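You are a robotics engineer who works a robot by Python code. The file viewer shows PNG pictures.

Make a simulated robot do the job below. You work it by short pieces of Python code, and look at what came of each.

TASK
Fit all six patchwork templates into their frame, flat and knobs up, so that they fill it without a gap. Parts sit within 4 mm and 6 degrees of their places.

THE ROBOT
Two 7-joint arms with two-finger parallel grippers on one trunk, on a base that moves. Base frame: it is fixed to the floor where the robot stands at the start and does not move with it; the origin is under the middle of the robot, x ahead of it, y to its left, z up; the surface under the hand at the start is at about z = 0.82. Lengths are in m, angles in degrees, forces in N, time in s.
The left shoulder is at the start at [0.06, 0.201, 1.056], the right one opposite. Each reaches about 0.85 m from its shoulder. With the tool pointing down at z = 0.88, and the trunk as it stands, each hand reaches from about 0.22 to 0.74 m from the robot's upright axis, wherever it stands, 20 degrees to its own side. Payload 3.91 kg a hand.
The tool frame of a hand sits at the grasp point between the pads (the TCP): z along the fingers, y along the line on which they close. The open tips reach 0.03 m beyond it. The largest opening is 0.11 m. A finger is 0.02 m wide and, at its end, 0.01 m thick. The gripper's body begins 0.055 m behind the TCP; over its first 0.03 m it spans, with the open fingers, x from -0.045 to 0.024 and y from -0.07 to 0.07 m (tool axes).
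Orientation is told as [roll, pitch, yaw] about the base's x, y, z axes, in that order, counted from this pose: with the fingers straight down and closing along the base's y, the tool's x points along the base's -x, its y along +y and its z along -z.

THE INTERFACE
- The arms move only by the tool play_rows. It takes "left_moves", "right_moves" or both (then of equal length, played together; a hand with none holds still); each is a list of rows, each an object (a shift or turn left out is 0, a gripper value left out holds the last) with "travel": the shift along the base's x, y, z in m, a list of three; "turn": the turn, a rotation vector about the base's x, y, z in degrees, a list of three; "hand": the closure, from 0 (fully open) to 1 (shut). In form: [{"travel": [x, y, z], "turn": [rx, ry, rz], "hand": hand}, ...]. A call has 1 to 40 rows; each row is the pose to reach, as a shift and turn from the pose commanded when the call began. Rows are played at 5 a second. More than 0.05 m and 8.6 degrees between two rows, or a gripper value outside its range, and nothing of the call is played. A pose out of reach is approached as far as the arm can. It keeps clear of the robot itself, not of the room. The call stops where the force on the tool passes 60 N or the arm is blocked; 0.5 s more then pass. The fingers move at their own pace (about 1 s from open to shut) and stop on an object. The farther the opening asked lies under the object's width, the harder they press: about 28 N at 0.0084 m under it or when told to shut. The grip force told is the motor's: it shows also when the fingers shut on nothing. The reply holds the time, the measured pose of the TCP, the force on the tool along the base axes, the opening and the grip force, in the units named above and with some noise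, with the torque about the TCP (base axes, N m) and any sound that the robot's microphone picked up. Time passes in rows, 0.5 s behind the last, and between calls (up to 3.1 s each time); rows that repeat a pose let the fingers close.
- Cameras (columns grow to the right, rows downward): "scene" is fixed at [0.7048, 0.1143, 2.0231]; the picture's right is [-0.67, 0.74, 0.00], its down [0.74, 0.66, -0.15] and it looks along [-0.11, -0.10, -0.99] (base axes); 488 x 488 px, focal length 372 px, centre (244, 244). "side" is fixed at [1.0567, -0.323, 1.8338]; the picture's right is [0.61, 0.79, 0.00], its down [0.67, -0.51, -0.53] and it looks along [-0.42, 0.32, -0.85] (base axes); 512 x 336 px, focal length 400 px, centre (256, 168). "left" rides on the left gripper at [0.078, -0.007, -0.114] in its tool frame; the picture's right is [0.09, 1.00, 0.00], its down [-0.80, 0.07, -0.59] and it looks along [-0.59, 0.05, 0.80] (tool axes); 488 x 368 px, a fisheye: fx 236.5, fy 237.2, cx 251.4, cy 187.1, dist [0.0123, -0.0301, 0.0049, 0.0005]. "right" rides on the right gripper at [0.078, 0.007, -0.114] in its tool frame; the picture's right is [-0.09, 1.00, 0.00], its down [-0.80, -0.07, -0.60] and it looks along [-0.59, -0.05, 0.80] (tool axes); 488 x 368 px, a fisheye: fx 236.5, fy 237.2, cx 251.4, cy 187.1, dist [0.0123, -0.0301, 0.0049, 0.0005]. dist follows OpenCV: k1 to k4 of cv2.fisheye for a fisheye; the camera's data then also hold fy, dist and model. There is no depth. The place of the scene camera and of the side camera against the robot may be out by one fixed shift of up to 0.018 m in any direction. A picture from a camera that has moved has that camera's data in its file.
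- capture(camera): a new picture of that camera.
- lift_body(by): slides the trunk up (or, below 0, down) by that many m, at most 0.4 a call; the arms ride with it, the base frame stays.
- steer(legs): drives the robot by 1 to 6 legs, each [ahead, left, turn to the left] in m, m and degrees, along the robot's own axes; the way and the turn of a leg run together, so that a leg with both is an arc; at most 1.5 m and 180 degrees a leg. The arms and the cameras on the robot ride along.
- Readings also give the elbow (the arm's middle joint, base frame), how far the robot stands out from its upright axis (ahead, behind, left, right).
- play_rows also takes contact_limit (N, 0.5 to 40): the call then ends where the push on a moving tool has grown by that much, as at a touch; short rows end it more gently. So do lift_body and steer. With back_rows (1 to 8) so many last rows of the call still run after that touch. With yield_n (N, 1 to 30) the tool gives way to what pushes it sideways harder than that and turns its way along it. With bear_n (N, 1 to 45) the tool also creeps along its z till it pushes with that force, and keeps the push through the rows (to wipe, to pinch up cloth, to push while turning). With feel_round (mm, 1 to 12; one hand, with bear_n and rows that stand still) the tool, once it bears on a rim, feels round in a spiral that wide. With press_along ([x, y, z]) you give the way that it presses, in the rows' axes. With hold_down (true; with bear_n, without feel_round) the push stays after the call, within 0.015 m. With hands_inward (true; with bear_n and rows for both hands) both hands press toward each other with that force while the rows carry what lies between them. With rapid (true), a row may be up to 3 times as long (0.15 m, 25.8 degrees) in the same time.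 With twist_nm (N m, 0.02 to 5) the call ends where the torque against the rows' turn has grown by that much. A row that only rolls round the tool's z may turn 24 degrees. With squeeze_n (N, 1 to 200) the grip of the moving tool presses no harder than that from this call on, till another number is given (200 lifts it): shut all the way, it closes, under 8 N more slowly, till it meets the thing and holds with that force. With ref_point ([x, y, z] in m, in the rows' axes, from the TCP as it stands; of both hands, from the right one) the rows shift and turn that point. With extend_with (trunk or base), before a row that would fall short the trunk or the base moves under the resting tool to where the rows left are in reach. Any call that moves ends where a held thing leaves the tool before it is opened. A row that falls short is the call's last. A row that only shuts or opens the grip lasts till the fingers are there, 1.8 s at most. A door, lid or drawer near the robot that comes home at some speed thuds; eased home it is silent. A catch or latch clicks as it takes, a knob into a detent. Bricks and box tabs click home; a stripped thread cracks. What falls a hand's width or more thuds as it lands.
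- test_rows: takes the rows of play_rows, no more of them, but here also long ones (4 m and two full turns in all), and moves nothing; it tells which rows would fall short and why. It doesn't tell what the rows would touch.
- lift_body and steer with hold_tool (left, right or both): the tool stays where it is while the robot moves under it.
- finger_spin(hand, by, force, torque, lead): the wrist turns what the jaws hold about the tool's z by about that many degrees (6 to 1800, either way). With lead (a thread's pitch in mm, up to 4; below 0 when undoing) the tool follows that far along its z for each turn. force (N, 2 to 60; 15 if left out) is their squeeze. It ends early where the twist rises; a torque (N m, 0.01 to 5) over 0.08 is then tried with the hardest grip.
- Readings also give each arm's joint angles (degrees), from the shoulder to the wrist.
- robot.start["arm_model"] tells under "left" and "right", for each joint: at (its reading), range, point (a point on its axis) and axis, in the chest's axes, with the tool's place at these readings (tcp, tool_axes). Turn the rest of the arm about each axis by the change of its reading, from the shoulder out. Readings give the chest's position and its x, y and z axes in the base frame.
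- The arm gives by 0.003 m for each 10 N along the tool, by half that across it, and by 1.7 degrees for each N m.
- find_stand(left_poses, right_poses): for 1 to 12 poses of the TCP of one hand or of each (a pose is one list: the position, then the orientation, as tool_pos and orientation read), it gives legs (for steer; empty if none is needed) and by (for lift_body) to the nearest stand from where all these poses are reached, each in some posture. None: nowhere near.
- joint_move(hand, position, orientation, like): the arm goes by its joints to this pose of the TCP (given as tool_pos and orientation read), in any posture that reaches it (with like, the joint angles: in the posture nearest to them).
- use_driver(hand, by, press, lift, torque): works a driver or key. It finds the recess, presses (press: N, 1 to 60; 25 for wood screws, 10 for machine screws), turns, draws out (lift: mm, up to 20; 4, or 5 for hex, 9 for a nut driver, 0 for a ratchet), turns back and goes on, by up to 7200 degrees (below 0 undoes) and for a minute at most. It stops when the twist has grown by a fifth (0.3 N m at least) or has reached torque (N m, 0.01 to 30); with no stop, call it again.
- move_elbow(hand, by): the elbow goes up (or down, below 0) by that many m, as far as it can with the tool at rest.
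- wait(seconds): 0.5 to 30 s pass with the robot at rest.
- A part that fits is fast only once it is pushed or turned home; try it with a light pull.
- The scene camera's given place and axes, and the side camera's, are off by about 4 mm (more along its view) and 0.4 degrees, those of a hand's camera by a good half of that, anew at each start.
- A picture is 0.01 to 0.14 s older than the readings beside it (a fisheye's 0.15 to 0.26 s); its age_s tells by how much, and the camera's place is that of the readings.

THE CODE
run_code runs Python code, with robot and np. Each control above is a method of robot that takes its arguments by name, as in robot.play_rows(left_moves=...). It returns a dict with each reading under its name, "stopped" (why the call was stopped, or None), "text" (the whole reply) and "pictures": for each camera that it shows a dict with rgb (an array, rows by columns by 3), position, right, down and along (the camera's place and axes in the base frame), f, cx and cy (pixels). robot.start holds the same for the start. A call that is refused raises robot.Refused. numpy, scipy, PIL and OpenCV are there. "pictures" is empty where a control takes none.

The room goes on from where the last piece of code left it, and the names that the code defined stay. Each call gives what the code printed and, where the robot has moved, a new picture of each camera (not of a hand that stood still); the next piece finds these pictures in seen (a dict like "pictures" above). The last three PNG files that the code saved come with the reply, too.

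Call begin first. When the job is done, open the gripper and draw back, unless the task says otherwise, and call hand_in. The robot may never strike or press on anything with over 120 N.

Request:
begin()

```text
The code runs in /workdir/runs/start0.
clock: 0.0
left_tool_pos: [0.4233, 0.1423, 1.129]
left_orientation: [0.1, -0.1, -0.1]
left_force: [-0.5, -0.1, 0.2]
left_moment: [0.01, 0.0, -0.01]
left_opening: 0.1101
left_grasp_force: 0.1
left_joint angles: [-25.4, 15.6, -3.2, 90.0, -17.8, 82.6, 25.8]
left_elbow: [0.1426, 0.2752, 1.375]
right_tool_pos: [0.4156, -0.1594, 1.0844]
right_orientation: [0.0, 0.1, 0.0]
right_force: [-0.1, 0.3, -0.1]
right_moment: [-0.01, -0.03, -0.01]
right_opening: 0.1099
right_grasp_force: 0.1
right_joint angles: [-13.2, 14.8, 6.5, 98.1, -21.3, 75.2, 26.6]
right_elbow: [0.1445, -0.2951, 1.3708]
trunk travel left (down, up): [-0.5, 0.09]
robot x, y, heading: [0.0024, 0.0032, 0.0]
stands out: [0.472, 0.287, 0.348, 0.366]
chest position: [0.0009, 0.0004, 1.0562]
chest axes: [[1.0, 0.0, -0.0016], [0.0, 1.0, 0.0001], [0.0016, -0.0001, 1.0]]
at 0 s; pictures: scene, right, left, side
```

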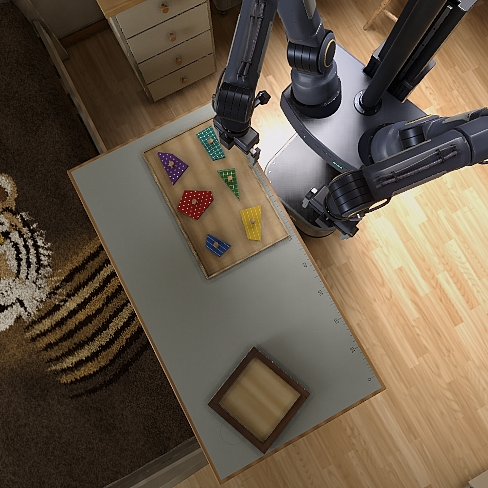

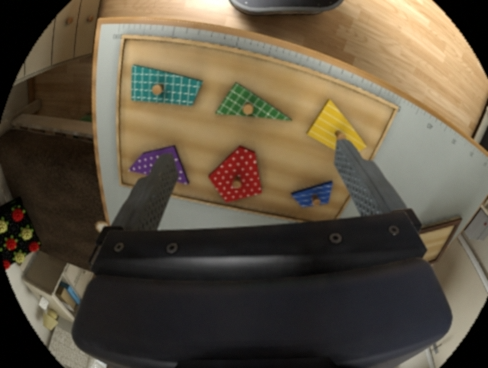

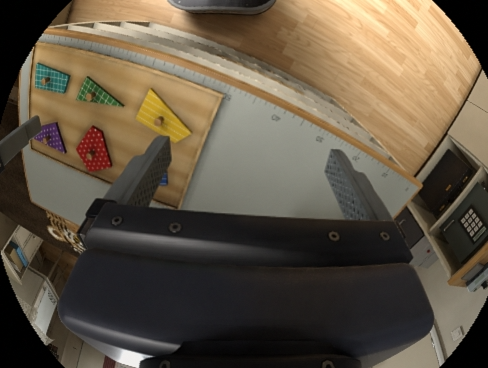

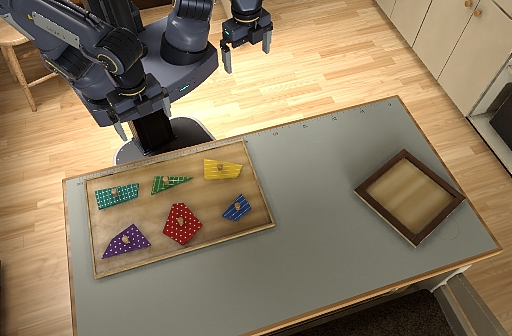

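```python
import cv2, numpy as np
from PIL import Image
print(robot.start.keys())
for k,v in robot.start['pictures'].items():
    print(k,{a:(b if a!='rgb' else b.shape) for a,b in v.items()})
print(robot.start['arm_model'])
print(robot.start['text'])
def save(name,img,scale=1,box=None):
    if box is not None:
        x0,y0,x1,y1=box; img=img[y0:y1,x0:x1]
    img=cv2.resize(np.ascontiguousarray(img),None,fx=scale,fy=scale,interpolation=cv2.INTER_CUBIC)
    Image.fromarray(img).save(name)
P0=robot.start['pictures']
save('a.png',P0['scene']['rgb'],6,(130,110,300,290))
save('b.png',P0['scene']['rgb'],7,(195,335,325,465))
save('c.png',P0['side']['rgb'],3,(60,110,512,320))
```

```text
dict_keys(['stopped', 'text', 'clock', 'left_tool_pos', 'left_orientation', 'left_force', 'left_moment', 'left_opening', 'left_grasp_force', 'left_joint angles', 'left_elbow', 'right_tool_pos', 'right_orientation', 'right_force', 'right_moment', 'right_opening', 'right_grasp_force', 'right_joint angles', 'right_elbow', 'trunk travel left (down, up)', 'robot x, y, heading', 'stands out', 'chest position', 'chest axes', 'pictures', 'arm_model'])
scene {'position': array([0.7048, 0.1143, 2.0231]), 'right': array([-0.6673,  0.7448,  0.    ]), 'down': array([ 0.7366,  0.6599, -0.148 ]), 'along': array([-0.1103, -0.0988, -0.989 ]), 'f': 372.3, 'cx': 244.0, 'cy': 244.0, 'age_s': 0.067, 'rgb': (488, 488, 3)}
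right {'position': array([ 0.3374, -0.1522,  1.1981]), 'right': array([ 0.0868,  0.9962, -0.002 ]), 'down': array([ 0.8021, -0.0687,  0.5932]), 'along': array([ 0.5908, -0.0532, -0.8051]), 'f': 236.5, 'cx': 251.4, 'cy': 187.1, 'fy': 237.2, 'dist': array([ 0.0123, -0.0301,  0.0049,  0.0005]), 'model': 'fisheye', 'age_s': 0.24, 'rgb': (368, 488, 3)}
left {'position': array([0.3449, 0.1351, 1.2436]), 'right': array([-8.89e-02,  9.96e-01, -2.00e-04]), 'down': array([0.8014, 0.0717, 0.5938]), 'along': array([ 0.5914,  0.0527, -0.8047]), 'f': 236.5, 'cx': 251.4, 'cy': 187.1, 'fy': 237.2, 'dist': array([ 0.0123, -0.0301,  0.0049,  0.0005]), 'model': 'fisheye', 'age_s': 0.243, 'rgb': (368, 488, 3)}
side {'position': array([ 1.0567, -0.323 ,  1.8338]), 'right': array([0.6068, 0.7949, 0.    ]), 'down': array([ 0.6719, -0.5129, -0.5344]), 'along': array([-0.4248,  0.3243, -0.8452]), 'f': 399.9, 'cx': 256.0, 'cy': 168.0, 'age_s': 0.08, 'rgb': (336, 512, 3)}
{'left': {'at': [-25.38, 15.56, -3.23, 90.04, -17.82, 82.57, 25.79], 'range': [[-129.0, 129.0], [-84.0, 118.0], [-147.0, 147.0], [2.0, 152.0], [-164.0, 164.0], [-115.0, 115.0], [-172.0, 172.0]], 'point': [[0.0586, 0.1463, -0.1509], [0.0584, 0.2015, 0.0003], [0.0828, 0.224, 0.0961], [0.1398, 0.2766, 0.3196], [0.229, 0.2336, 0.3069], [0.4185, 0.1421, 0.28], [0.4186, 0.1421, 0.21]], 'axis': [[-0.0015, 0.343, 0.9394], [0.429, 0.8487, -0.3092], [-0.2409, -0.2224, -0.9447], [0.3793, 0.8744, -0.3026], [-0.8932, 0.4314, 0.1269], [0.435, 0.9004, 0.001], [-0.0025, 0.0001, 1.0]], 'slides': [False, False, False, False, False, False, False], 'tcp': [0.419, 0.142, 0.075], 'tool_axes': [[-1.0, -0.0001, -0.0025], [-0.0001, 1.0, -0.0001], [0.0025, -0.0001, -1.0]]}, 'right': {'at': [-13.23, 14.83, 6.52, 98.11, -21.26, 75.17, 26.59], 'range': [[-129.0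, 129.0], [-84.0, 118.0], [-147.0, 147.0], [2.0, 152.0], [-164.0, 164.0], [-115.0, 115.0], [-172.0, 172.0]], 'point': [[0.0586, -0.1462, -0.1509], [0.0584, -0.2013, 0.0003], [0.0835, -0.2294, 0.0945], [0.1421, -0.2947, 0.3142], [0.2285, -0.2516, 0.2888], [0.412, -0.1598, 0.2349], [0.4122, -0.1598, 0.1649]], 'axis': [[0.0015, 0.3428, -0.9394], [-0.2294, 0.9145, 0.3334], [0.2478, -0.2764, 0.9286], [-0.3348, 0.875, 0.3498], [0.8651, 0.4326, -0.2541], [-0.4475, 0.8943, -0.001], [0.0022, 0.0, -1.0]], 'slides': [False, False, False, False, False, False, False], 'tcp': [0.4125, -0.1598, 0.0299], 'tool_axes': [[-1.0, 0.0002, -0.0022], [0.0002, 1.0, 0.0], [0.0022, 0.0, -1.0]]}}
clock: 0.0
left_tool_pos: [0.4233, 0.1423, 1.129]
left_orientation: [0.1, -0.1, -0.1]
left_force: [-0.5, -0.1, 0.2]
left_moment: [0.01, 0.0, -0.01]
left_opening: 0.1101
left_grasp_force: 0.1
left_joint angles: [-25.4, 15.6, -3.2, 90.0, -17.8, 82.6, 25.8]
left_elbow: [0.1426, 0.2752, 1.375]
right_tool_pos: [0.4156, -0.1594, 1.0844]
right_orientation: [0.0, 0.1, 0.0]
right_force: [-0.1, 0.3, -0.1]
right_moment: [-0.01, -0.03, -0.01]
right_opening: 0.1099
right_grasp_force: 0.1
right_joint angles: [-13.2, 14.8, 6.5, 98.1, -21.3, 75.2, 26.6]
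right_elbow: [0.1445, -0.2951, 1.3708]
trunk travel left (down, up): [-0.5, 0.09]
robot x, y, heading: [0.0024, 0.0032, 0.0]
stands out: [0.472, 0.287, 0.348, 0.366]
chest position: [0.0009, 0.0004, 1.0562]
chest axes: [[1.0, 0.0, -0.0016], [0.0, 1.0, 0.0001], [0.0016, -0.0001, 1.0]]
at 0 s; pictures: a.png, b.png, c.png
```

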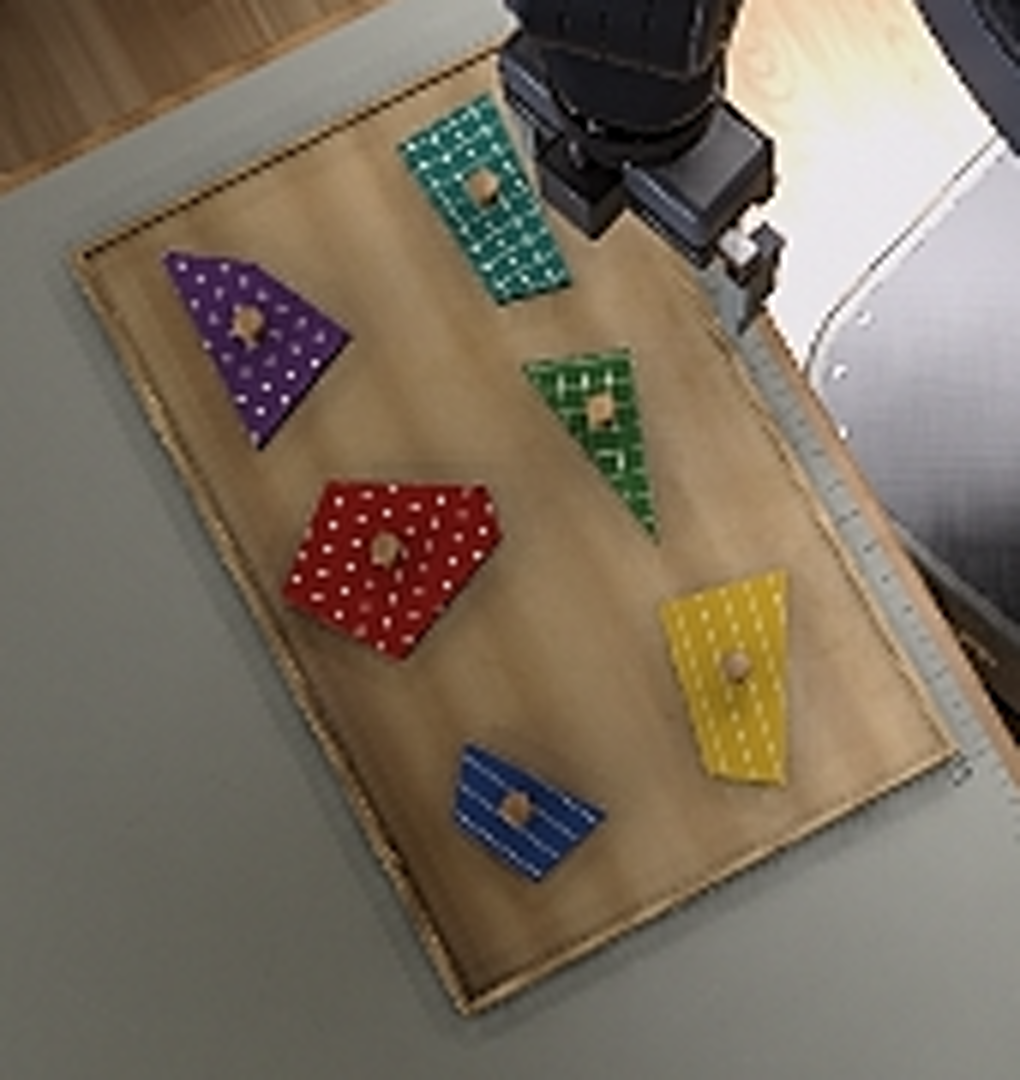

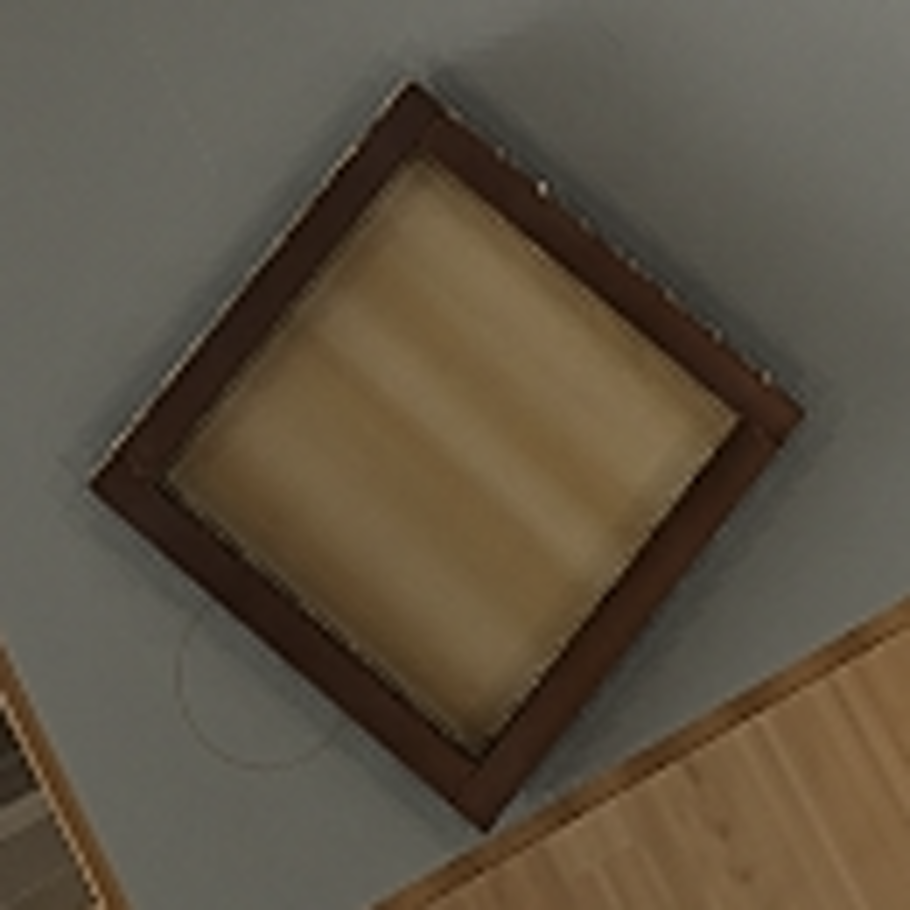

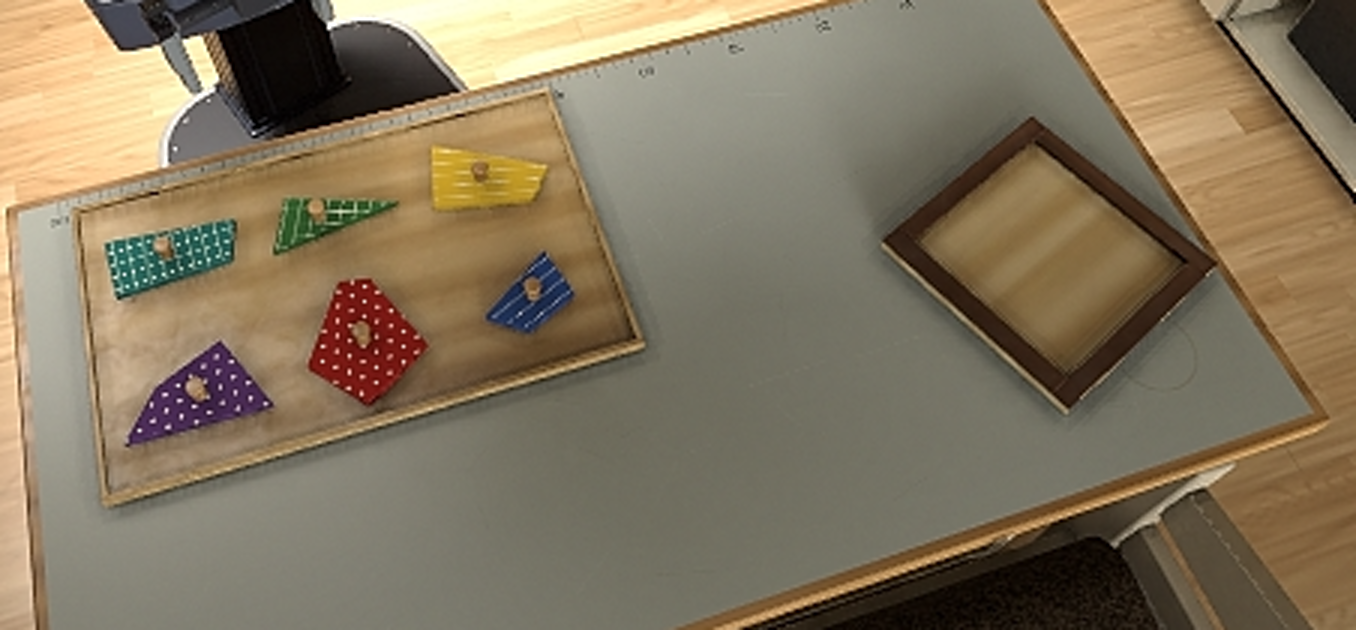

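```python
def proj(c,X):
    X=np.asarray(X,float); d=X-np.asarray(c['position'])
    x=d@np.asarray(c['right']); y=d@np.asarray(c['down']); z=d@np.asarray(c['along'])
    if c.get('model')=='fisheye':
        r=np.hypot(x,y); th=np.arctan2(r,z); k=c['dist']
        td=th*(1+k[0]*th**2+k[1]*th**4+k[2]*th**6+k[3]*th**8)
        s=td/np.maximum(r,1e-12)
        return np.stack([c['f']*x*s+c['cx'],c['fy']*y*s+c['cy']],-1)
    return np.stack([c['f']*x/z+c['cx'],c['f']*y/z+c['cy']],-1)
def ray(c,uv):
    uv=np.asarray(uv,float)
    if c.get('model')=='fisheye':
        a=(uv[...,0]-c['cx'])/c['f']; b=(uv[...,1]-c['cy'])/c['fy']
        td=np.hypot(a,b); th=td.copy(); k=c['dist']
        for i in range(20):
            fv=th*(1+k[0]*th**2+k[1]*th**4+k[2]*th**6+k[3]*th**8)-td
            dv=1+3*k[0]*th**2+5*k[1]*th**4+7*k[2]*th**6+9*k[3]*th**8
            th=th-fv/dv
        s=np.sin(th)/np.maximum(td,1e-12)
        x,y,z=a*s,b*s,np.cos(th)
    else:
        x=(uv[...,0]-c['cx'])/c['f']; y=(uv[...,1]-c['cy'])/c['f']; z=np.ones_like(x)
    d=x[...,None]*np.asarray(c['right'])+y[...,None]*np.asarray(c['down'])+z[...,None]*np.asarray(c['along'])
    return d/np.linalg.norm(d,axis=-1,keepdims=True)
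def onz(c,uv,z):
    d=ray(c,uv); p=np.asarray(c['position'])
    t=(z-p[2])/d[...,2]
    return p+d*t[...,None]
def topdown(c,z,xr,yr,res=0.001,interp=cv2.INTER_CUBIC):
    # rows: x decreasing (ahead is up), columns: y decreasing (left is left)
    xs=np.arange(xr[1],xr[0],-res); ys=np.arange(yr[1],yr[0],-res)
    Xg,Yg=np.meshgrid(xs,ys,indexing='ij')
    uv=proj(c,np.stack([Xg,Yg,np.full_like(Xg,z)],-1)).astype(np.float32)
    return cv2.remap(c['rgb'],uv[...,0],uv[...,1],interp)
def grid(img,xr,yr,res,step=0.05):
    img=img.copy()
    for x in np.arange(np.ceil(xr[0]/step)*step,xr[1],step):
        r=int(round((xr[1]-x)/res)); cv2.line(img,(0,r),(12,r),(255,255,0),1); cv2.putText(img,'%.2f'%x,(14,r+4),0,0.4,(255,255,0),1)
    for y in np.arange(np.ceil(yr[0]/step)*step,yr[1],step):
        cc=int(round((yr[1]-y)/res)); cv2.line(img,(cc,0),(cc,12),(255,255,0),1); cv2.putText(img,'%.2f'%y,(cc-14,24),0,0.4,(255,255,0),1)
    return img
xr=(0.2,1.15); yr=(-0.5,0.8)
Image.fromarray(grid(topdown(P0['scene'],0.825,xr,yr),xr,yr,0.001)).save('a.png')
Image.fromarray(grid(topdown(P0['side'],0.825,xr,yr),xr,yr,0.001)).save('b.png')
Image.fromarray(grid(topdown(P0['right'],0.825,xr,yr),xr,yr,0.001)).save('c.png')
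```

```text
at 0 s; pictures: a.png, b.png, c.png
```

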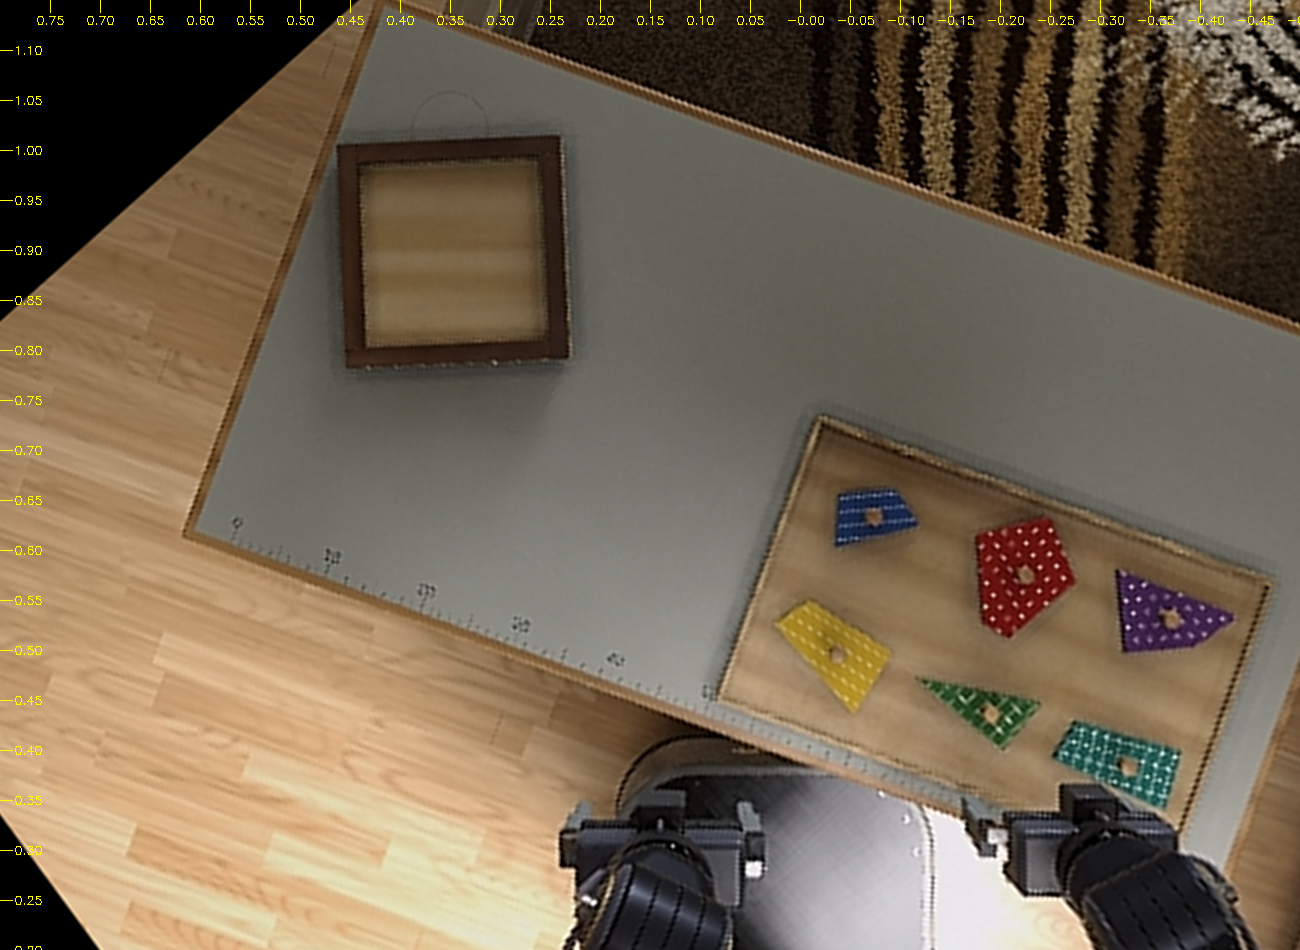

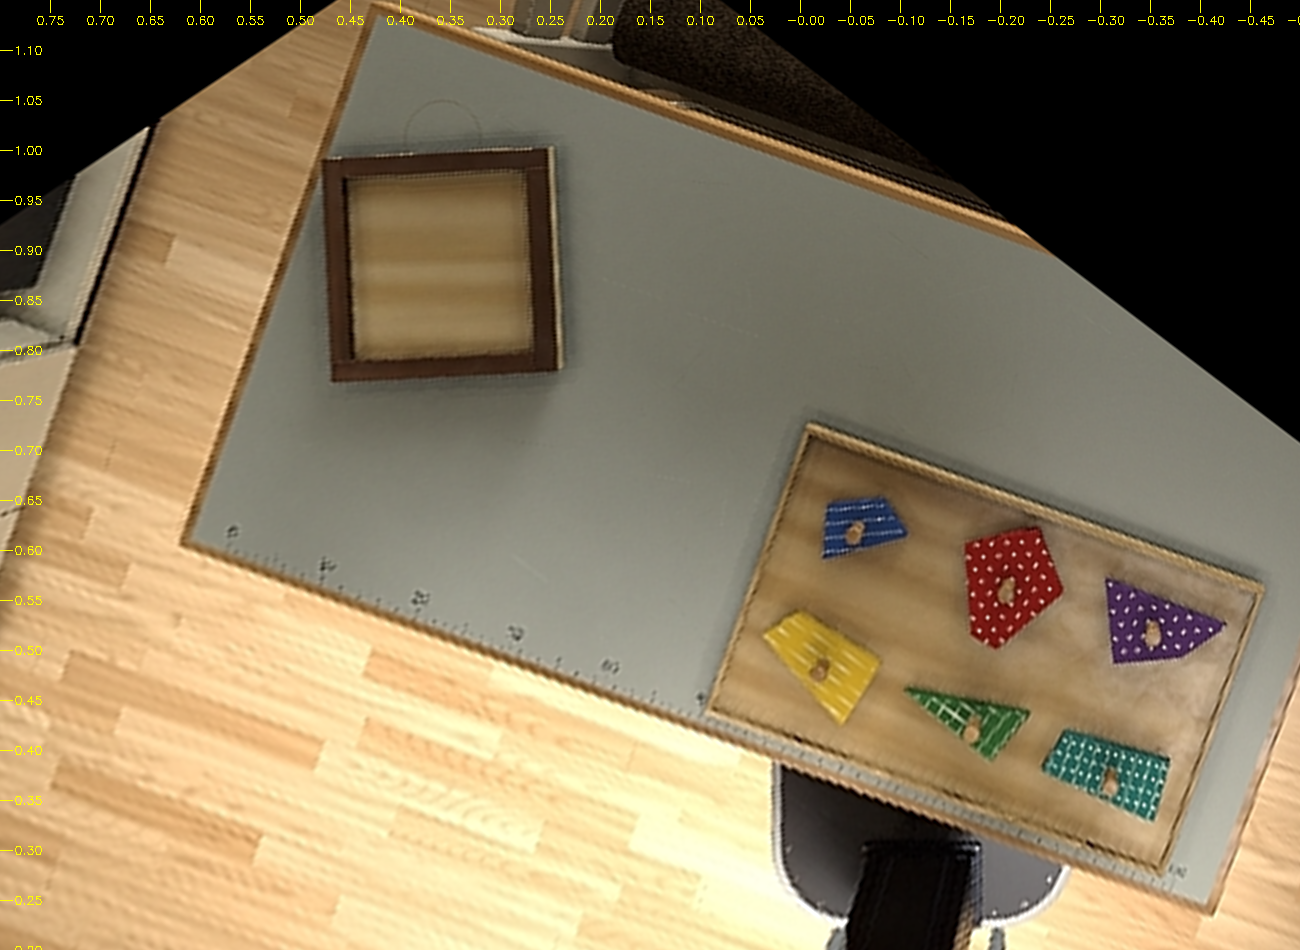

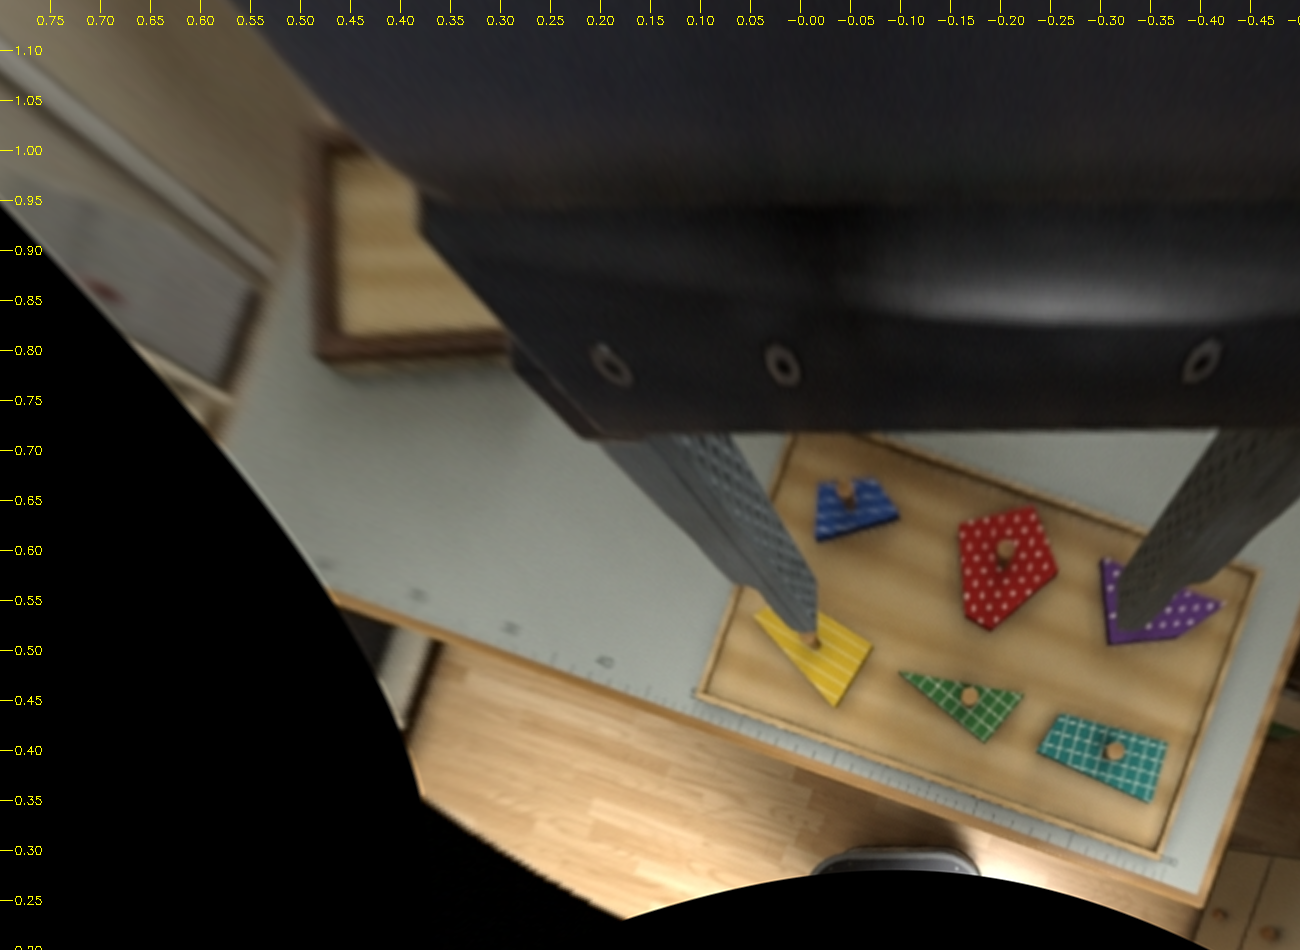

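```python
from scipy.spatial.transform import Rotation as Rot
import pickle
R0=np.diag([-1.,1,-1])
def Rof(o): return Rot.from_euler('xyz',o,degrees=True).as_matrix()@R0
S=dict(robot.start)
def upd(r):
    global S
    for k,v in r.items():
        if k not in('pictures',): S[k]=v
    return r
def show(h):
    print(h,'pos',S[h+'_tool_pos'],'ori',S[h+'_orientation'],'F',S[h+'_force'],'M',S[h+'_moment'],'open',S[h+'_opening'],'gf',S[h+'_grasp_force'],'q',S[h+'_joint angles'],'stop',S.get('stopped'),'t',S['clock'])
def mkrows(d,rv,step=0.03,astep=6.,hand=None,settle=1,ease=True):
    d=np.asarray(d,float); rv=np.asarray(rv,float)
    n=int(max(1,np.ceil(np.linalg.norm(d)/step),np.ceil(np.linalg.norm(rv)/astep)))
    fr=np.arange(1,n+1)/n
    if ease and n>=3:
        w=np.ones(n+2); w[0]=w[-1]=0.35; w[1]=w[-2]=0.75
        fr=np.cumsum(w)/w.sum()
    rows=[{'travel':(d*f).tolist(),'turn':(rv*f).tolist()} for f in fr]
    rows+= [dict(rows[-1]) for i in range(settle)]
    if hand is not None:
        for r in rows: r['hand']=hand
    return rows
def delta(h,pos=None,ori=None):
    p=np.array(S[h+'_tool_pos']); o=S[h+'_orientation']
    d=np.zeros(3) if pos is None else np.array(pos,float)-p
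    rv=np.zeros(3) if ori is None else Rot.from_matrix(Rof(ori)@Rof(o).T).as_rotvec(degrees=True)
    return d,rv
def goto(h,pos=None,ori=None,hand=None,step=0.03,astep=6.,settle=1,**kw):
    d,rv=delta(h,pos,ori)
    rows=mkrows(d,rv,step,astep,hand,settle)
    r=upd(robot.play_rows(**{h+'_moves':rows},**kw))
    if r['stopped']: print('STOPPED',r['stopped'])
    return r
def rel(h,d=(0,0,0),rv=(0,0,0),hand=None,step=0.03,astep=6.,settle=1,**kw):
    rows=mkrows(d,rv,step,astep,hand,settle)
    r=upd(robot.play_rows(**{h+'_moves':rows},**kw))
    if r['stopped']: print('STOPPED',r['stopped'])
    return r
def test(h,pos=None,ori=None):
    d,rv=delta(h,pos,ori)
    return robot.test_rows(**{h+'_moves':mkrows(d,rv,0.04,8,None,0)})['text']
SHOTS={}
def shot(cam,name):
    r=robot.capture(camera=cam)
    c=dict(r['pictures'][cam]); upd(r)
    c['S']={k:v for k,v in S.items() if k not in('pictures','arm_model')}
    c['cam']=cam
    SHOTS[name]=c
    return c
print(test('right',[0.50,-0.15,0.98],[0,0,-20]))
r=goto('right',[0.50,-0.15,0.98],[0,0,-20],settle=3); show('right')
print(r['text'])
r=robot.capture(camera='right'); print(r.keys()); print(r['text'])
c=shot('right','r1')
save('a.png',c['rgb'],2.5)
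```

```text
every row is in reach
right pos [0.4989, -0.1486, 0.9803] ori [-0.2, 0.1, -20.0] F [0.5, 0.3, 0.8] M [0.01, -0.02, -0.01] open 0.1099 gf 0.1 q [-12.0, 34.0, 0.2, 90.1, -22.5, 62.3, 43.9] stop None t 2.8
clock: 2.8
left_tool_pos: [0.423, 0.1424, 1.1294]
left_orientation: [0.1, 0.0, -0.1]
left_force: [0.4, -0.3, -0.1]
left_mean force: [-0.09, -0.1, -0.09]
left_moment: [0.0, -0.03, 0.0]
left_opening: 0.1101
left_grasp_force: 0.1
left_joint angles: [-25.4, 15.5, -3.2, 90.1, -17.8, 82.7, 25.8]
left_elbow: [0.1396, 0.2766, 1.375]
right_tool_pos: [0.4989, -0.1486, 0.9803]
right_orientation: [-0.2, 0.1, -20.0]
right_force: [0.5, 0.3, 0.8]
right_mean force: [-0.18, -0.01, 0.0]
right_moment: [0.01, -0.02, -0.01]
right_opening: 0.1099
right_grasp_force: 0.1
right_joint angles: [-12.0, 34.0, 0.2, 90.1, -22.5, 62.3, 43.9]
right_elbow: [0.2424, -0.2622, 1.3312]
right joints allow a turn about the tool's z of: [190.0, -240.0]
trunk travel left (down, up): [-0.5, 0.09]
robot x, y, heading: [0.0024, 0.0032, 0.0]
stands out: [0.551, 0.287, 0.348, 0.328]
chest position: [0.0012, 0.0005, 1.0562]
chest axes: [[1.0, 0.0, -0.0018], [0.0, 1.0, 0.0], [0.0018, 0.0, 1.0]]
dict_keys(['stopped', 'text', 'taken', 'pictures'])
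taken
at 3 s; pictures: scene, right, side, a.png
```

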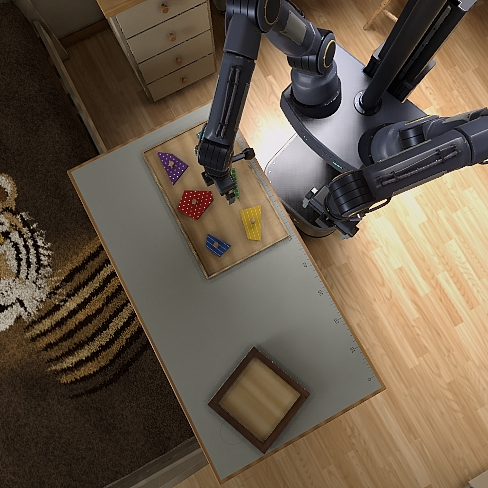

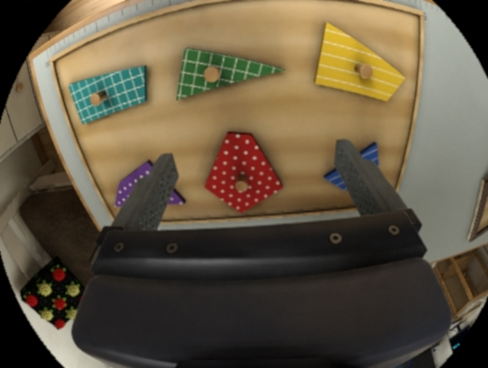

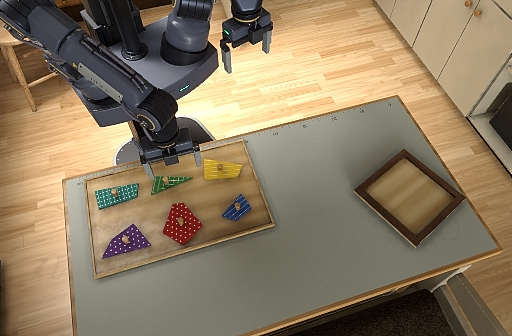

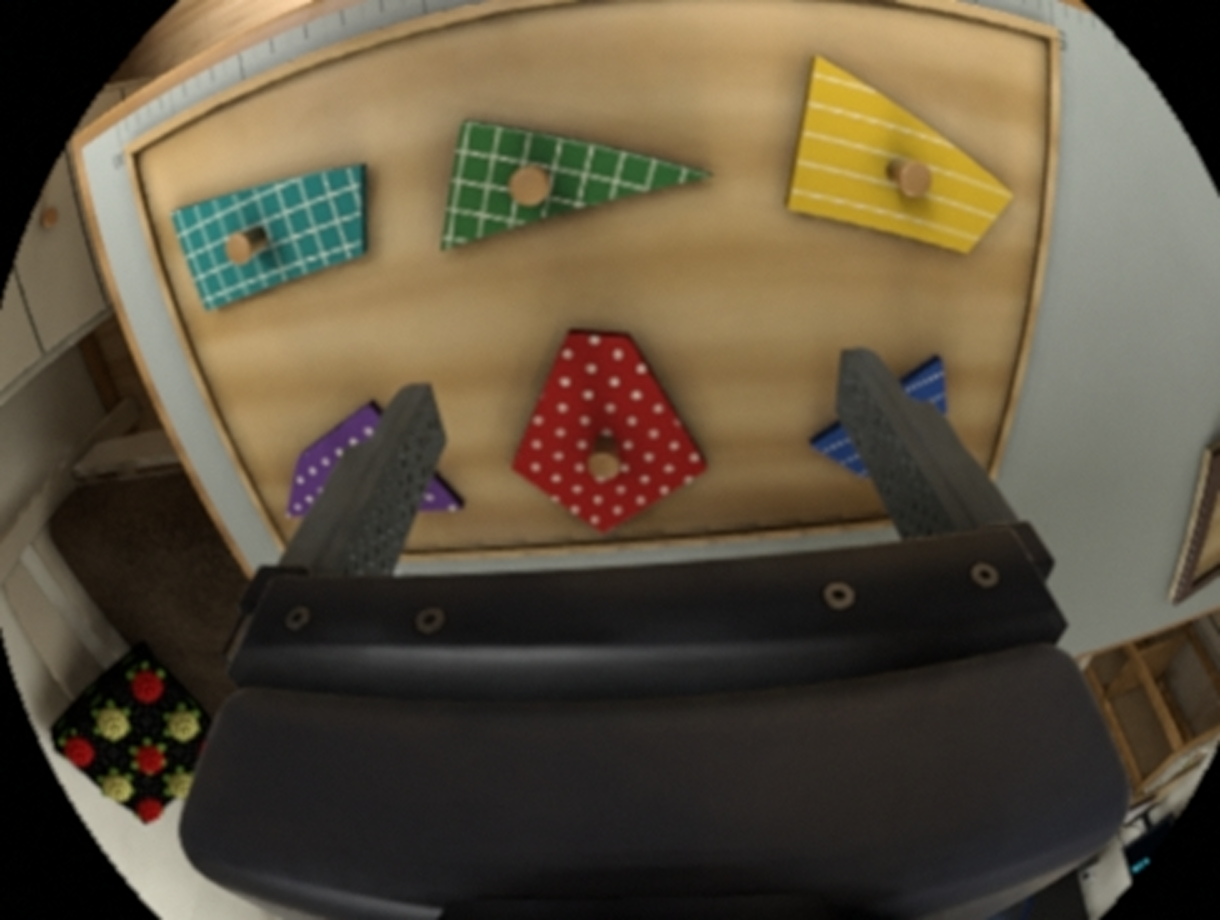

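```python
K0={'teal':(0.385,-0.31),'green':(0.44,-0.172),'yellow':(0.495,-0.017),'blue':(0.635,-0.05),'red':(0.577,-0.205),'purple':(0.532,-0.352)}
ims=[]
for n,(x,y) in K0.items():
    a=np.radians(-20); off=0.03
    p=[x+off*np.cos(a),y+off*np.sin(a),0.93]
    t=test('right',p,[0,0,-20])
    if 'every row' not in t: print(n,t); continue
    goto('right',p,[0,0,-20],settle=3); show('right')
    c=shot('right','R_'+n)
    xr=(x-0.09,x+0.09); yr=(y-0.09,y+0.09)
    ims.append(topdown(c,0.832,xr,yr,0.0004)[:450,:450])
Image.fromarray(np.vstack([np.hstack(ims[:3]),np.hstack(ims[3:])])).save('a.png')
```

```text
right pos [0.4134, -0.3223, 0.9287] ori [0.3, 0.0, -20.0] F [0.6, -0.8, -0.2] M [-0.02, -0.01, 0.0] open 0.1099 gf 0.0 q [9.0, 21.2, -6.0, 108.6, -23.3, 47.4, 20.9] stop None t 5.3
right pos [0.4668, -0.1824, 0.9306] ori [0.3, -0.1, -20.0] F [-0.1, -0.8, -0.8] M [0.0, 0.01, -0.02] open 0.1099 gf 0.0 q [-8.6, 32.6, -3.0, 101.1, -23.7, 50.7, 41.9] stop None t 7.6
right pos [0.5252, -0.0255, 0.9302] ori [-0.5, -0.1, -20.1] F [0.1, -0.7, -0.1] M [0.04, 0.02, 0.01] open 0.1099 gf 0.2 q [-22.5, 50.7, 0.3, 79.0, -21.9, 60.4, 55.4] stop None t 9.9
right pos [0.6637, -0.063, 0.9311] ori [0.0, 0.1, -20.2] F [-0.3, 0.0, -0.1] M [0.03, 0.03, 0.0] open 0.1099 gf 0.0 q [-14.6, 71.1, 0.5, 33.8, -20.1, 80.9, 39.1] stop None t 12.0
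right pos [0.6028, -0.2134, 0.9293] ori [0.1, 0.0, -19.5] F [-0.4, 0.5, 0.5] M [0.0, 0.04, 0.01] open 0.1099 gf 0.0 q [-1.4, 50.4, 0.2, 65.5, -22.1, 66.2, 30.6] stop None t 14.3
right pos [0.56, -0.3643, 0.9307] ori [0.2, 0.0, -20.1] F [-0.1, 0.1, 1.3] M [-0.01, 0.01, 0.0] open 0.1099 gf 0.0 q [13.5, 41.8, -1.1, 70.7, -20.7, 63.7, 14.4] stop None t 16.8
at 17 s; pictures: scene, right, side, a.png
```

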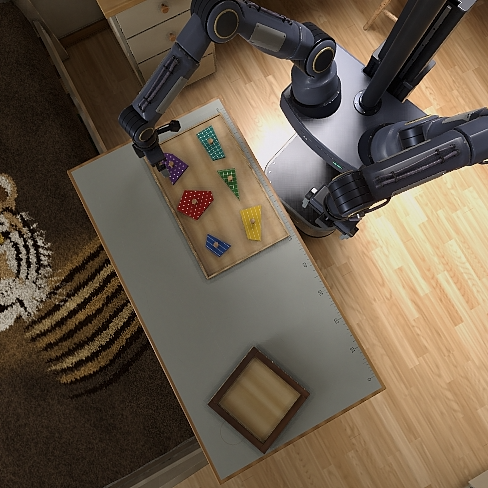

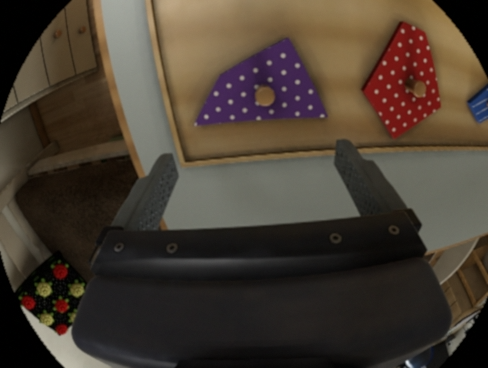

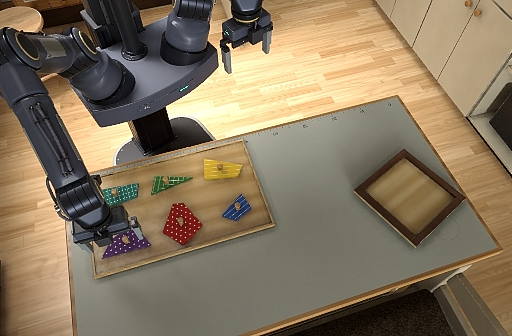

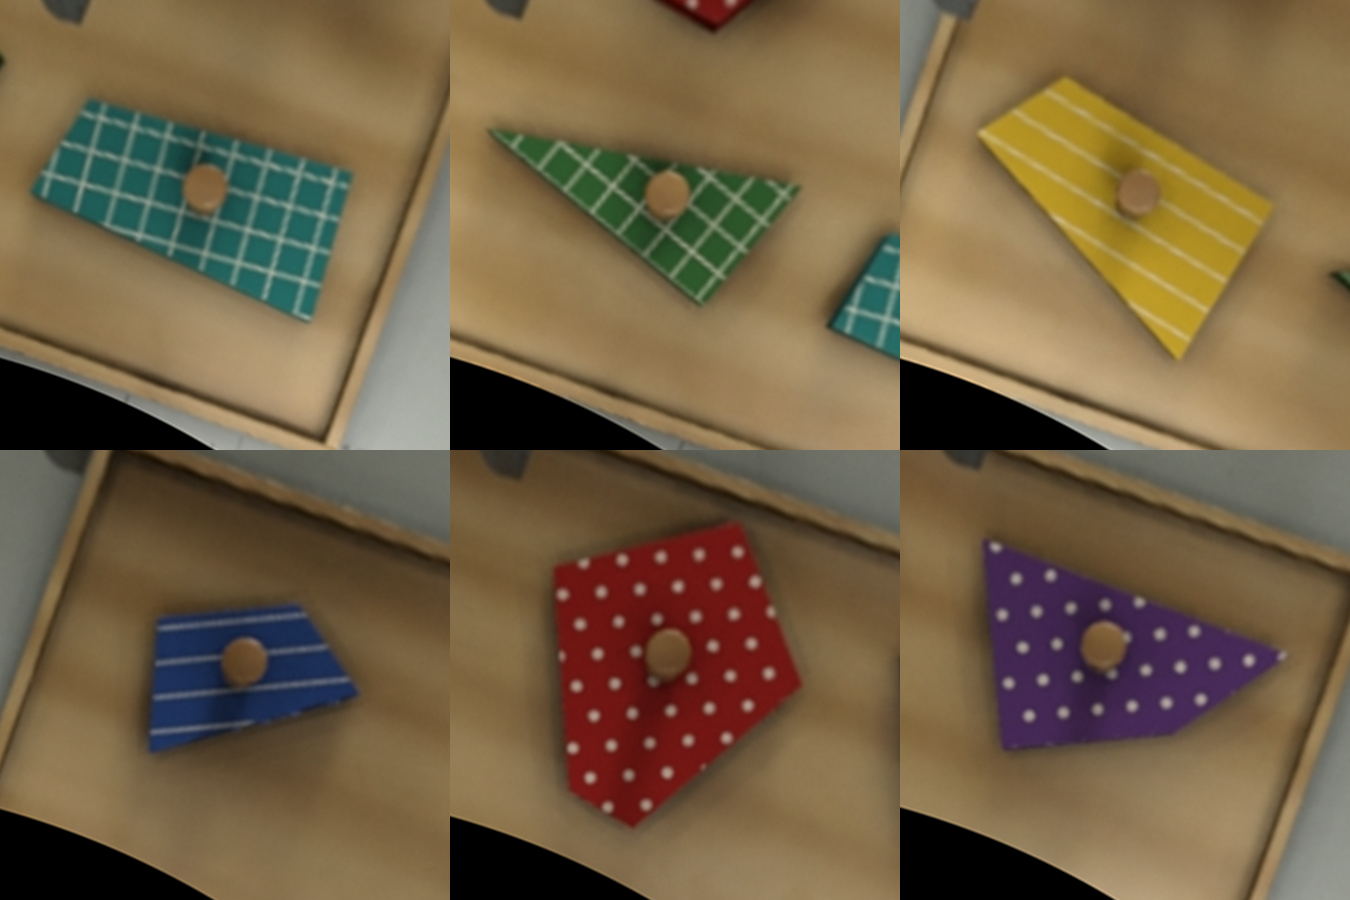

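```python
from scipy.optimize import least_squares
from scipy.ndimage import map_coordinates
raw={'teal':[(89,98),(353,171),(312,322),(31,192)],
'green':[(37,129),(352,186),(251,306)],
'yellow':[(166,76),(372,205),(280,360),(77,132)],
'blue':[(158,167),(302,154),(359,245),(149,303)],
'red':[(104,117),(291,72),(352,236),(183,378),(119,340)],
'purple':[(84,88),(389,206),(275,284),(103,300)]}
def area(p): return 0.5*np.sum(p[:,0]*np.roll(p[:,1],-1)-p[:,1]*np.roll(p[:,0],-1))
def centroid(p):
    q=np.roll(p,-1,0); cr=p[:,0]*q[:,1]-q[:,0]*p[:,1]
    return ((p+q)*cr[:,None]).sum(0)/(3*cr.sum())
V={}
for n,pts in raw.items():
    x,y=K0[n]
    p=np.array([(x+0.09-r*0.0004,y+0.09-c*0.0004) for c,r in pts])
    if area(p)<0: p=p[::-1]
    V[n]=p
def describe(V):
    tot=0
    for n,p in V.items():
        e=np.roll(p,-1,0)-p; L=np.linalg.norm(e,axis=1)*1000
        a=np.degrees(np.arctan2(e[:,1],e[:,0])); ang=180-((a-np.roll(a,1))%360)
        print(n,'L',L.round(1),'ang',ang.round(1),'area',round(area(p)*1e6),'c',centroid(p).round(4)); tot+=area(p)
    print('side',np.sqrt(tot))
describe(V)
def sample(c,uv):
    im=c['rgb'].astype(np.float32)
    return np.stack([map_coordinates(im[...,k],[uv[...,1],uv[...,0]],order=1,mode='nearest') for k in range(3)],-1)
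# gripper mask (open fingers), right camera
mR=np.zeros((368,488),np.uint8)
cv2.fillPoly(mR,[np.array([(0,260),(85,245),(100,220),(130,180),(158,148),(178,148),(184,178),(164,224),(352,212),(328,165),(329,134),(353,133),(385,165),(420,205),(435,250),(488,260),(488,368),(0,368)])],1)
yy,xx=np.mgrid[:368,:488]; mR[np.hypot(xx-251,yy-187)>245]=1; mR[:4]=1; mR[:,:4]=1; mR[:,-4:]=1
MASK={'right':mR}
def masked(c,uv,m=None):
    if m is None: m=MASK[c['cam']]
    u=np.round(uv).astype(int); out=(u[...,0]<0)|(u[...,0]>=488)|(u[...,1]<0)|(u[...,1]>=368)
    return out|(m[np.clip(u[...,1],0,367),np.clip(u[...,0],0,487)]>0)
def camfix(c,mp,dp=None):
    c=dict(c); R=np.stack([c['right'],c['down'],c['along']],1)
    U,_,Vt=np.linalg.svd(R); R=U@Vt
    pos=np.array(c['position'])+R@mp[:3]; R=R@Rot.from_rotvec(mp[3:6]).as_matrix()
    if dp is not None:
        pos=pos+dp[:3]; R=Rot.from_rotvec(dp[3:6]).as_matrix()@R
    c['position']=pos; c['right'],c['down'],c['along']=R.T
    if len(mp)>6:
        c['cx']=c['cx']+mp[6]; c['cy']=c['cy']+mp[7]
    return c
def edge_obs(c,p,zt,zb,w=3.5,m=None):
    # silhouette observations of prism p; returns (edge, is_bottom, uv)
    out=[]; cp=np.asarray(c['position'])
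    for i in range(len(p)):
        A,B=p[i],p[(i+1)%len(p)]; L=np.linalg.norm(B-A); e=(B-A)/L; nn=np.array([e[1],-e[0]])
        facing=(cp[:2]-A)@nn>0; z=zb if facing else zt
        for s in np.arange(0.007,L-0.007,0.002):
            X=np.r_[A+s*e,z]; u0=proj(c,X); tg=proj(c,X+np.r_[e*1e-3,0])-u0; tg/=np.linalg.norm(tg)
            nv=np.array([tg[1],-tg[0]])
            if (proj(c,X+np.r_[nn*1e-3,0])-u0)@nv<0: nv=-nv
            t=np.arange(-w,w+.01,0.25); uv=u0+t[:,None]*nv
            if masked(c,uv,m).any(): continue
            col=sample(c,uv); a=col[:3].mean(0); b=col[-3:].mean(0)
            if np.linalg.norm(a-b)<30: continue
            if a.min()>95: continue
            f=(col-a)@(b-a)/((b-a)@(b-a))
            if f.min()<-0.25 or f.max()>1.1: continue
            g=np.gradient(f); k=np.argmax(g)
            if k<3 or k>len(t)-4: continue
            ww=np.clip(g-0.5*g[k],0,None); ww[np.abs(t-t[k])>1.6]=0
            out.append((i,facing,u0+nv*(ww@t/ww.sum())))
    return out
c=dict(P0['right']); c['cam']='right'; SHOTS['r0']=c
def fit_pieces(names,V,zt,th,mp,iters=3,fixmp=False):
    V={k:v.copy() for k,v in V.items()}; dps=np.zeros((len(names),6)); keys=list(V)
    for it in range(iters):
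        OB=[]
        for j,nm in enumerate(names):
            c=camfix(SHOTS[nm],mp,dps[j])
            for n in keys:
                cc=np.r_[centroid(V[n]),zt]; d=cc-c['position']
                if np.hypot(d[0],d[1])/-d[2]>1.0: continue
                ob=edge_obs(c,V[n],zt,zt-th,w=5 if it==0 else 3.5)
                if len(ob)>10: OB.append((j,n,np.array([o[0] for o in ob]),np.array([o[1] for o in ob]),np.array([o[2] for o in ob])))
        def unpack(x):
            k=0; W={}
            for n in keys: m=V[n].size; W[n]=x[k:k+m].reshape(-1,2); k+=m
            return W,x[k],x[k+1],x[k+2:k+8],x[k+8:].reshape(-1,6)
        def res(x):
            W,z,t,m,d=unpack(x); cs=[camfix(SHOTS[nm],m,d[j]) for j,nm in enumerate(names)]; R=[]
            for j,n,ei,fb,uv in OB:
                X=onz(cs[j],uv,z-t*fb); p=W[n]; A=p[ei]; e=np.roll(p,-1,0)[ei]-A; e/=np.linalg.norm(e,axis=1)[:,None]
                dist=np.linalg.norm(X-cs[j]['position'],axis=1)
                R.append(((X[:,0]-A[:,0])*e[:,1]-(X[:,1]-A[:,1])*e[:,0])/(dist/236)/0.5)
            R.append(m/np.r_[[0.002]*3,[0.004]*3]*2); R.append((d/np.r_[[0.0002]*3,[0.0007]*3]).ravel()*2)
            return np.concatenate(R)
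        x0=np.concatenate([V[n].ravel() for n in keys]+[[zt,th],mp,dps.ravel()])
        s=least_squares(res,x0,loss='soft_l1',x_scale=1e-3,max_nfev=15)
        V,zt,th,mp,dps=unpack(s.x)
        print(it,'n',len(s.fun),'med px',np.median(abs(s.fun))*0.5,'zt',zt,'th',th,'mp',(mp[:3]*1000).round(2),np.degrees(mp[3:]).round(2))
    print((dps[:,:3]*1000).round(2),np.degrees(dps[:,3:]).round(2))
    return V,zt,th,mp,dps,OB
names=['r0','r1']+['R_'+n for n in K0]
VR,zt,th,mpR,dps,OB=fit_pieces(names,V,0.832,0.008,np.zeros(6))
describe(VR)
```

```text
teal L [123.8  62.6 109.6  44.2] ang [ 83.2  80.4  90.3 106.2] area 6145 c [ 0.395  -0.3016]
green L [ 62.7 128.  111.1] ang [90.5 60.2 29.3] area 3485 c [ 0.4472 -0.1673]
yellow L [122.1  72.1  97.2  42.1] ang [ 80.5  72.4  91.4 115.8] area 6037 c [ 0.5036 -0.0196]
blue L [87.1 43.  57.8 54.5] ang [ 70.8  73.4 116.9  98.9] area 3351 c [ 0.6362 -0.0555]
red L [29.8 88.3 70.  76.9 89.4] ang [124.5 109.3 109.6  96.9  99.7] area 8195 c [ 0.581  -0.2007]
purple L [ 69.1  55.3 130.8  85.1] ang [ 89.8 150.9  55.5  63.7] area 5921 c [ 0.5387 -0.3428]
side 0.18202439396959963
0 n 2431 med px 0.26101022277176916 zt 0.836917769361131 th 0.006206281047492202 mp [-3.79  1.04  0.46] [0.6  0.06 0.24]
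1 n 2596 med px 0.22205888108640212 zt 0.8379000053255312 th 0.006267187694621732 mp [-3.28  2.06  0.64] [ 0.49 -0.03  0.14]
2 n 2626 med px 0.20763464420919545 zt 0.8381895678243038 th 0.006221691301324801 mp [-3.2   2.07  0.64] [ 0.29 -0.04  0.14]
[[ 0.04  0.02  0.04]
 [ 0.41  0.67 -1.91]
 [ 0.71 -0.02  1.12]
 [-0.94 -0.69  0.04]
 [-0.05 -0.03 -0.05]
 [ 0.04  0.44  0.17]
 [-0.02 -0.41 -0.09]
 [-0.62  0.02 -0.05]] [[ 0.04 -0.14 -0.05]
 [ 0.03 -0.15  0.01]
 [ 0.   -0.01  0.09]
 [-0.03  0.03 -0.01]
 [-0.    0.02  0.  ]
 [ 0.01 -0.01  0.  ]
 [-0.1   0.26 -0.02]
 [ 0.    0.03  0.  ]]
teal L [118.6  61.5 108.2  43.1] ang [ 87.4  80.8  89.9 102. ] area 5881 c [ 0.3941 -0.3045]
green L [ 60.9 121.4 106.1] ang [88.9 61.  30.1] area 3229 c [ 0.444  -0.1722]
yellow L [117.9  70.5  94.9  40.3] ang [ 80.8  73.   90.1 116.1] area 5694 c [ 0.5017 -0.0223]
blue L [86.  42.2 55.4 53.3] ang [ 70.7  70.6 120.3  98.4] area 3171 c [ 0.6348 -0.0571]
red L [28.6 86.6 68.1 74.1 86.4] ang [125.1 108.7 108.8  97.  100.4] area 7699 c [ 0.5782 -0.204 ]
purple L [ 67.7  54.4 128.7  83.1] ang [ 90.  151.3  55.   63.7] area 5679 c [ 0.5366 -0.3453]
side 0.17706716232210398
at 17 s; pictures: none, as the robot has not moved
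```

```python
goto('right',[0.45,-0.33,1.08],[0,0,-10]); 
print(test('right',[0.22,-0.33,1.12],[0,0,-30]))
goto('right',[0.22,-0.33,1.12],[0,0,-30]); show('right')
print(test('left',[0.26,0.30,1.05],[0,0,0]))
goto('left',[0.26,0.30,1.05],[0,0,0],settle=3); show('left'); print(S['stands out'])
c=shot('left','Lfront'); save('a.png',c['rgb'],2.5)
c=shot('scene','scene1'); save('b.png',c['rgb'],4,(230,20,488,280))
```

```text
every row is in reach
right pos [0.2196, -0.3294, 1.1184] ori [0.0, 0.3, -29.8] F [-0.1, -1.1, 0.3] M [-0.01, -0.03, 0.0] open 0.1099 gf 0.1 q [12.1, -26.3, 1.2, 117.5, -19.1, 85.4, 19.8] stop None t 21.6
every row is in reach
left pos [0.2591, 0.3, 1.0515] ori [0.1, -0.1, -0.1] F [0.9, 0.5, -0.4] M [-0.01, 0.0, 0.01] open 0.1101 gf 0.0 q [-12.8, -17.0, -15.5, 125.4, -25.9, 72.1, 6.2] stop None t 24.6
[0.304, 0.287, 0.399, 0.396]
at 25 s; pictures: scene, right, left, side, a.png, b.png
```

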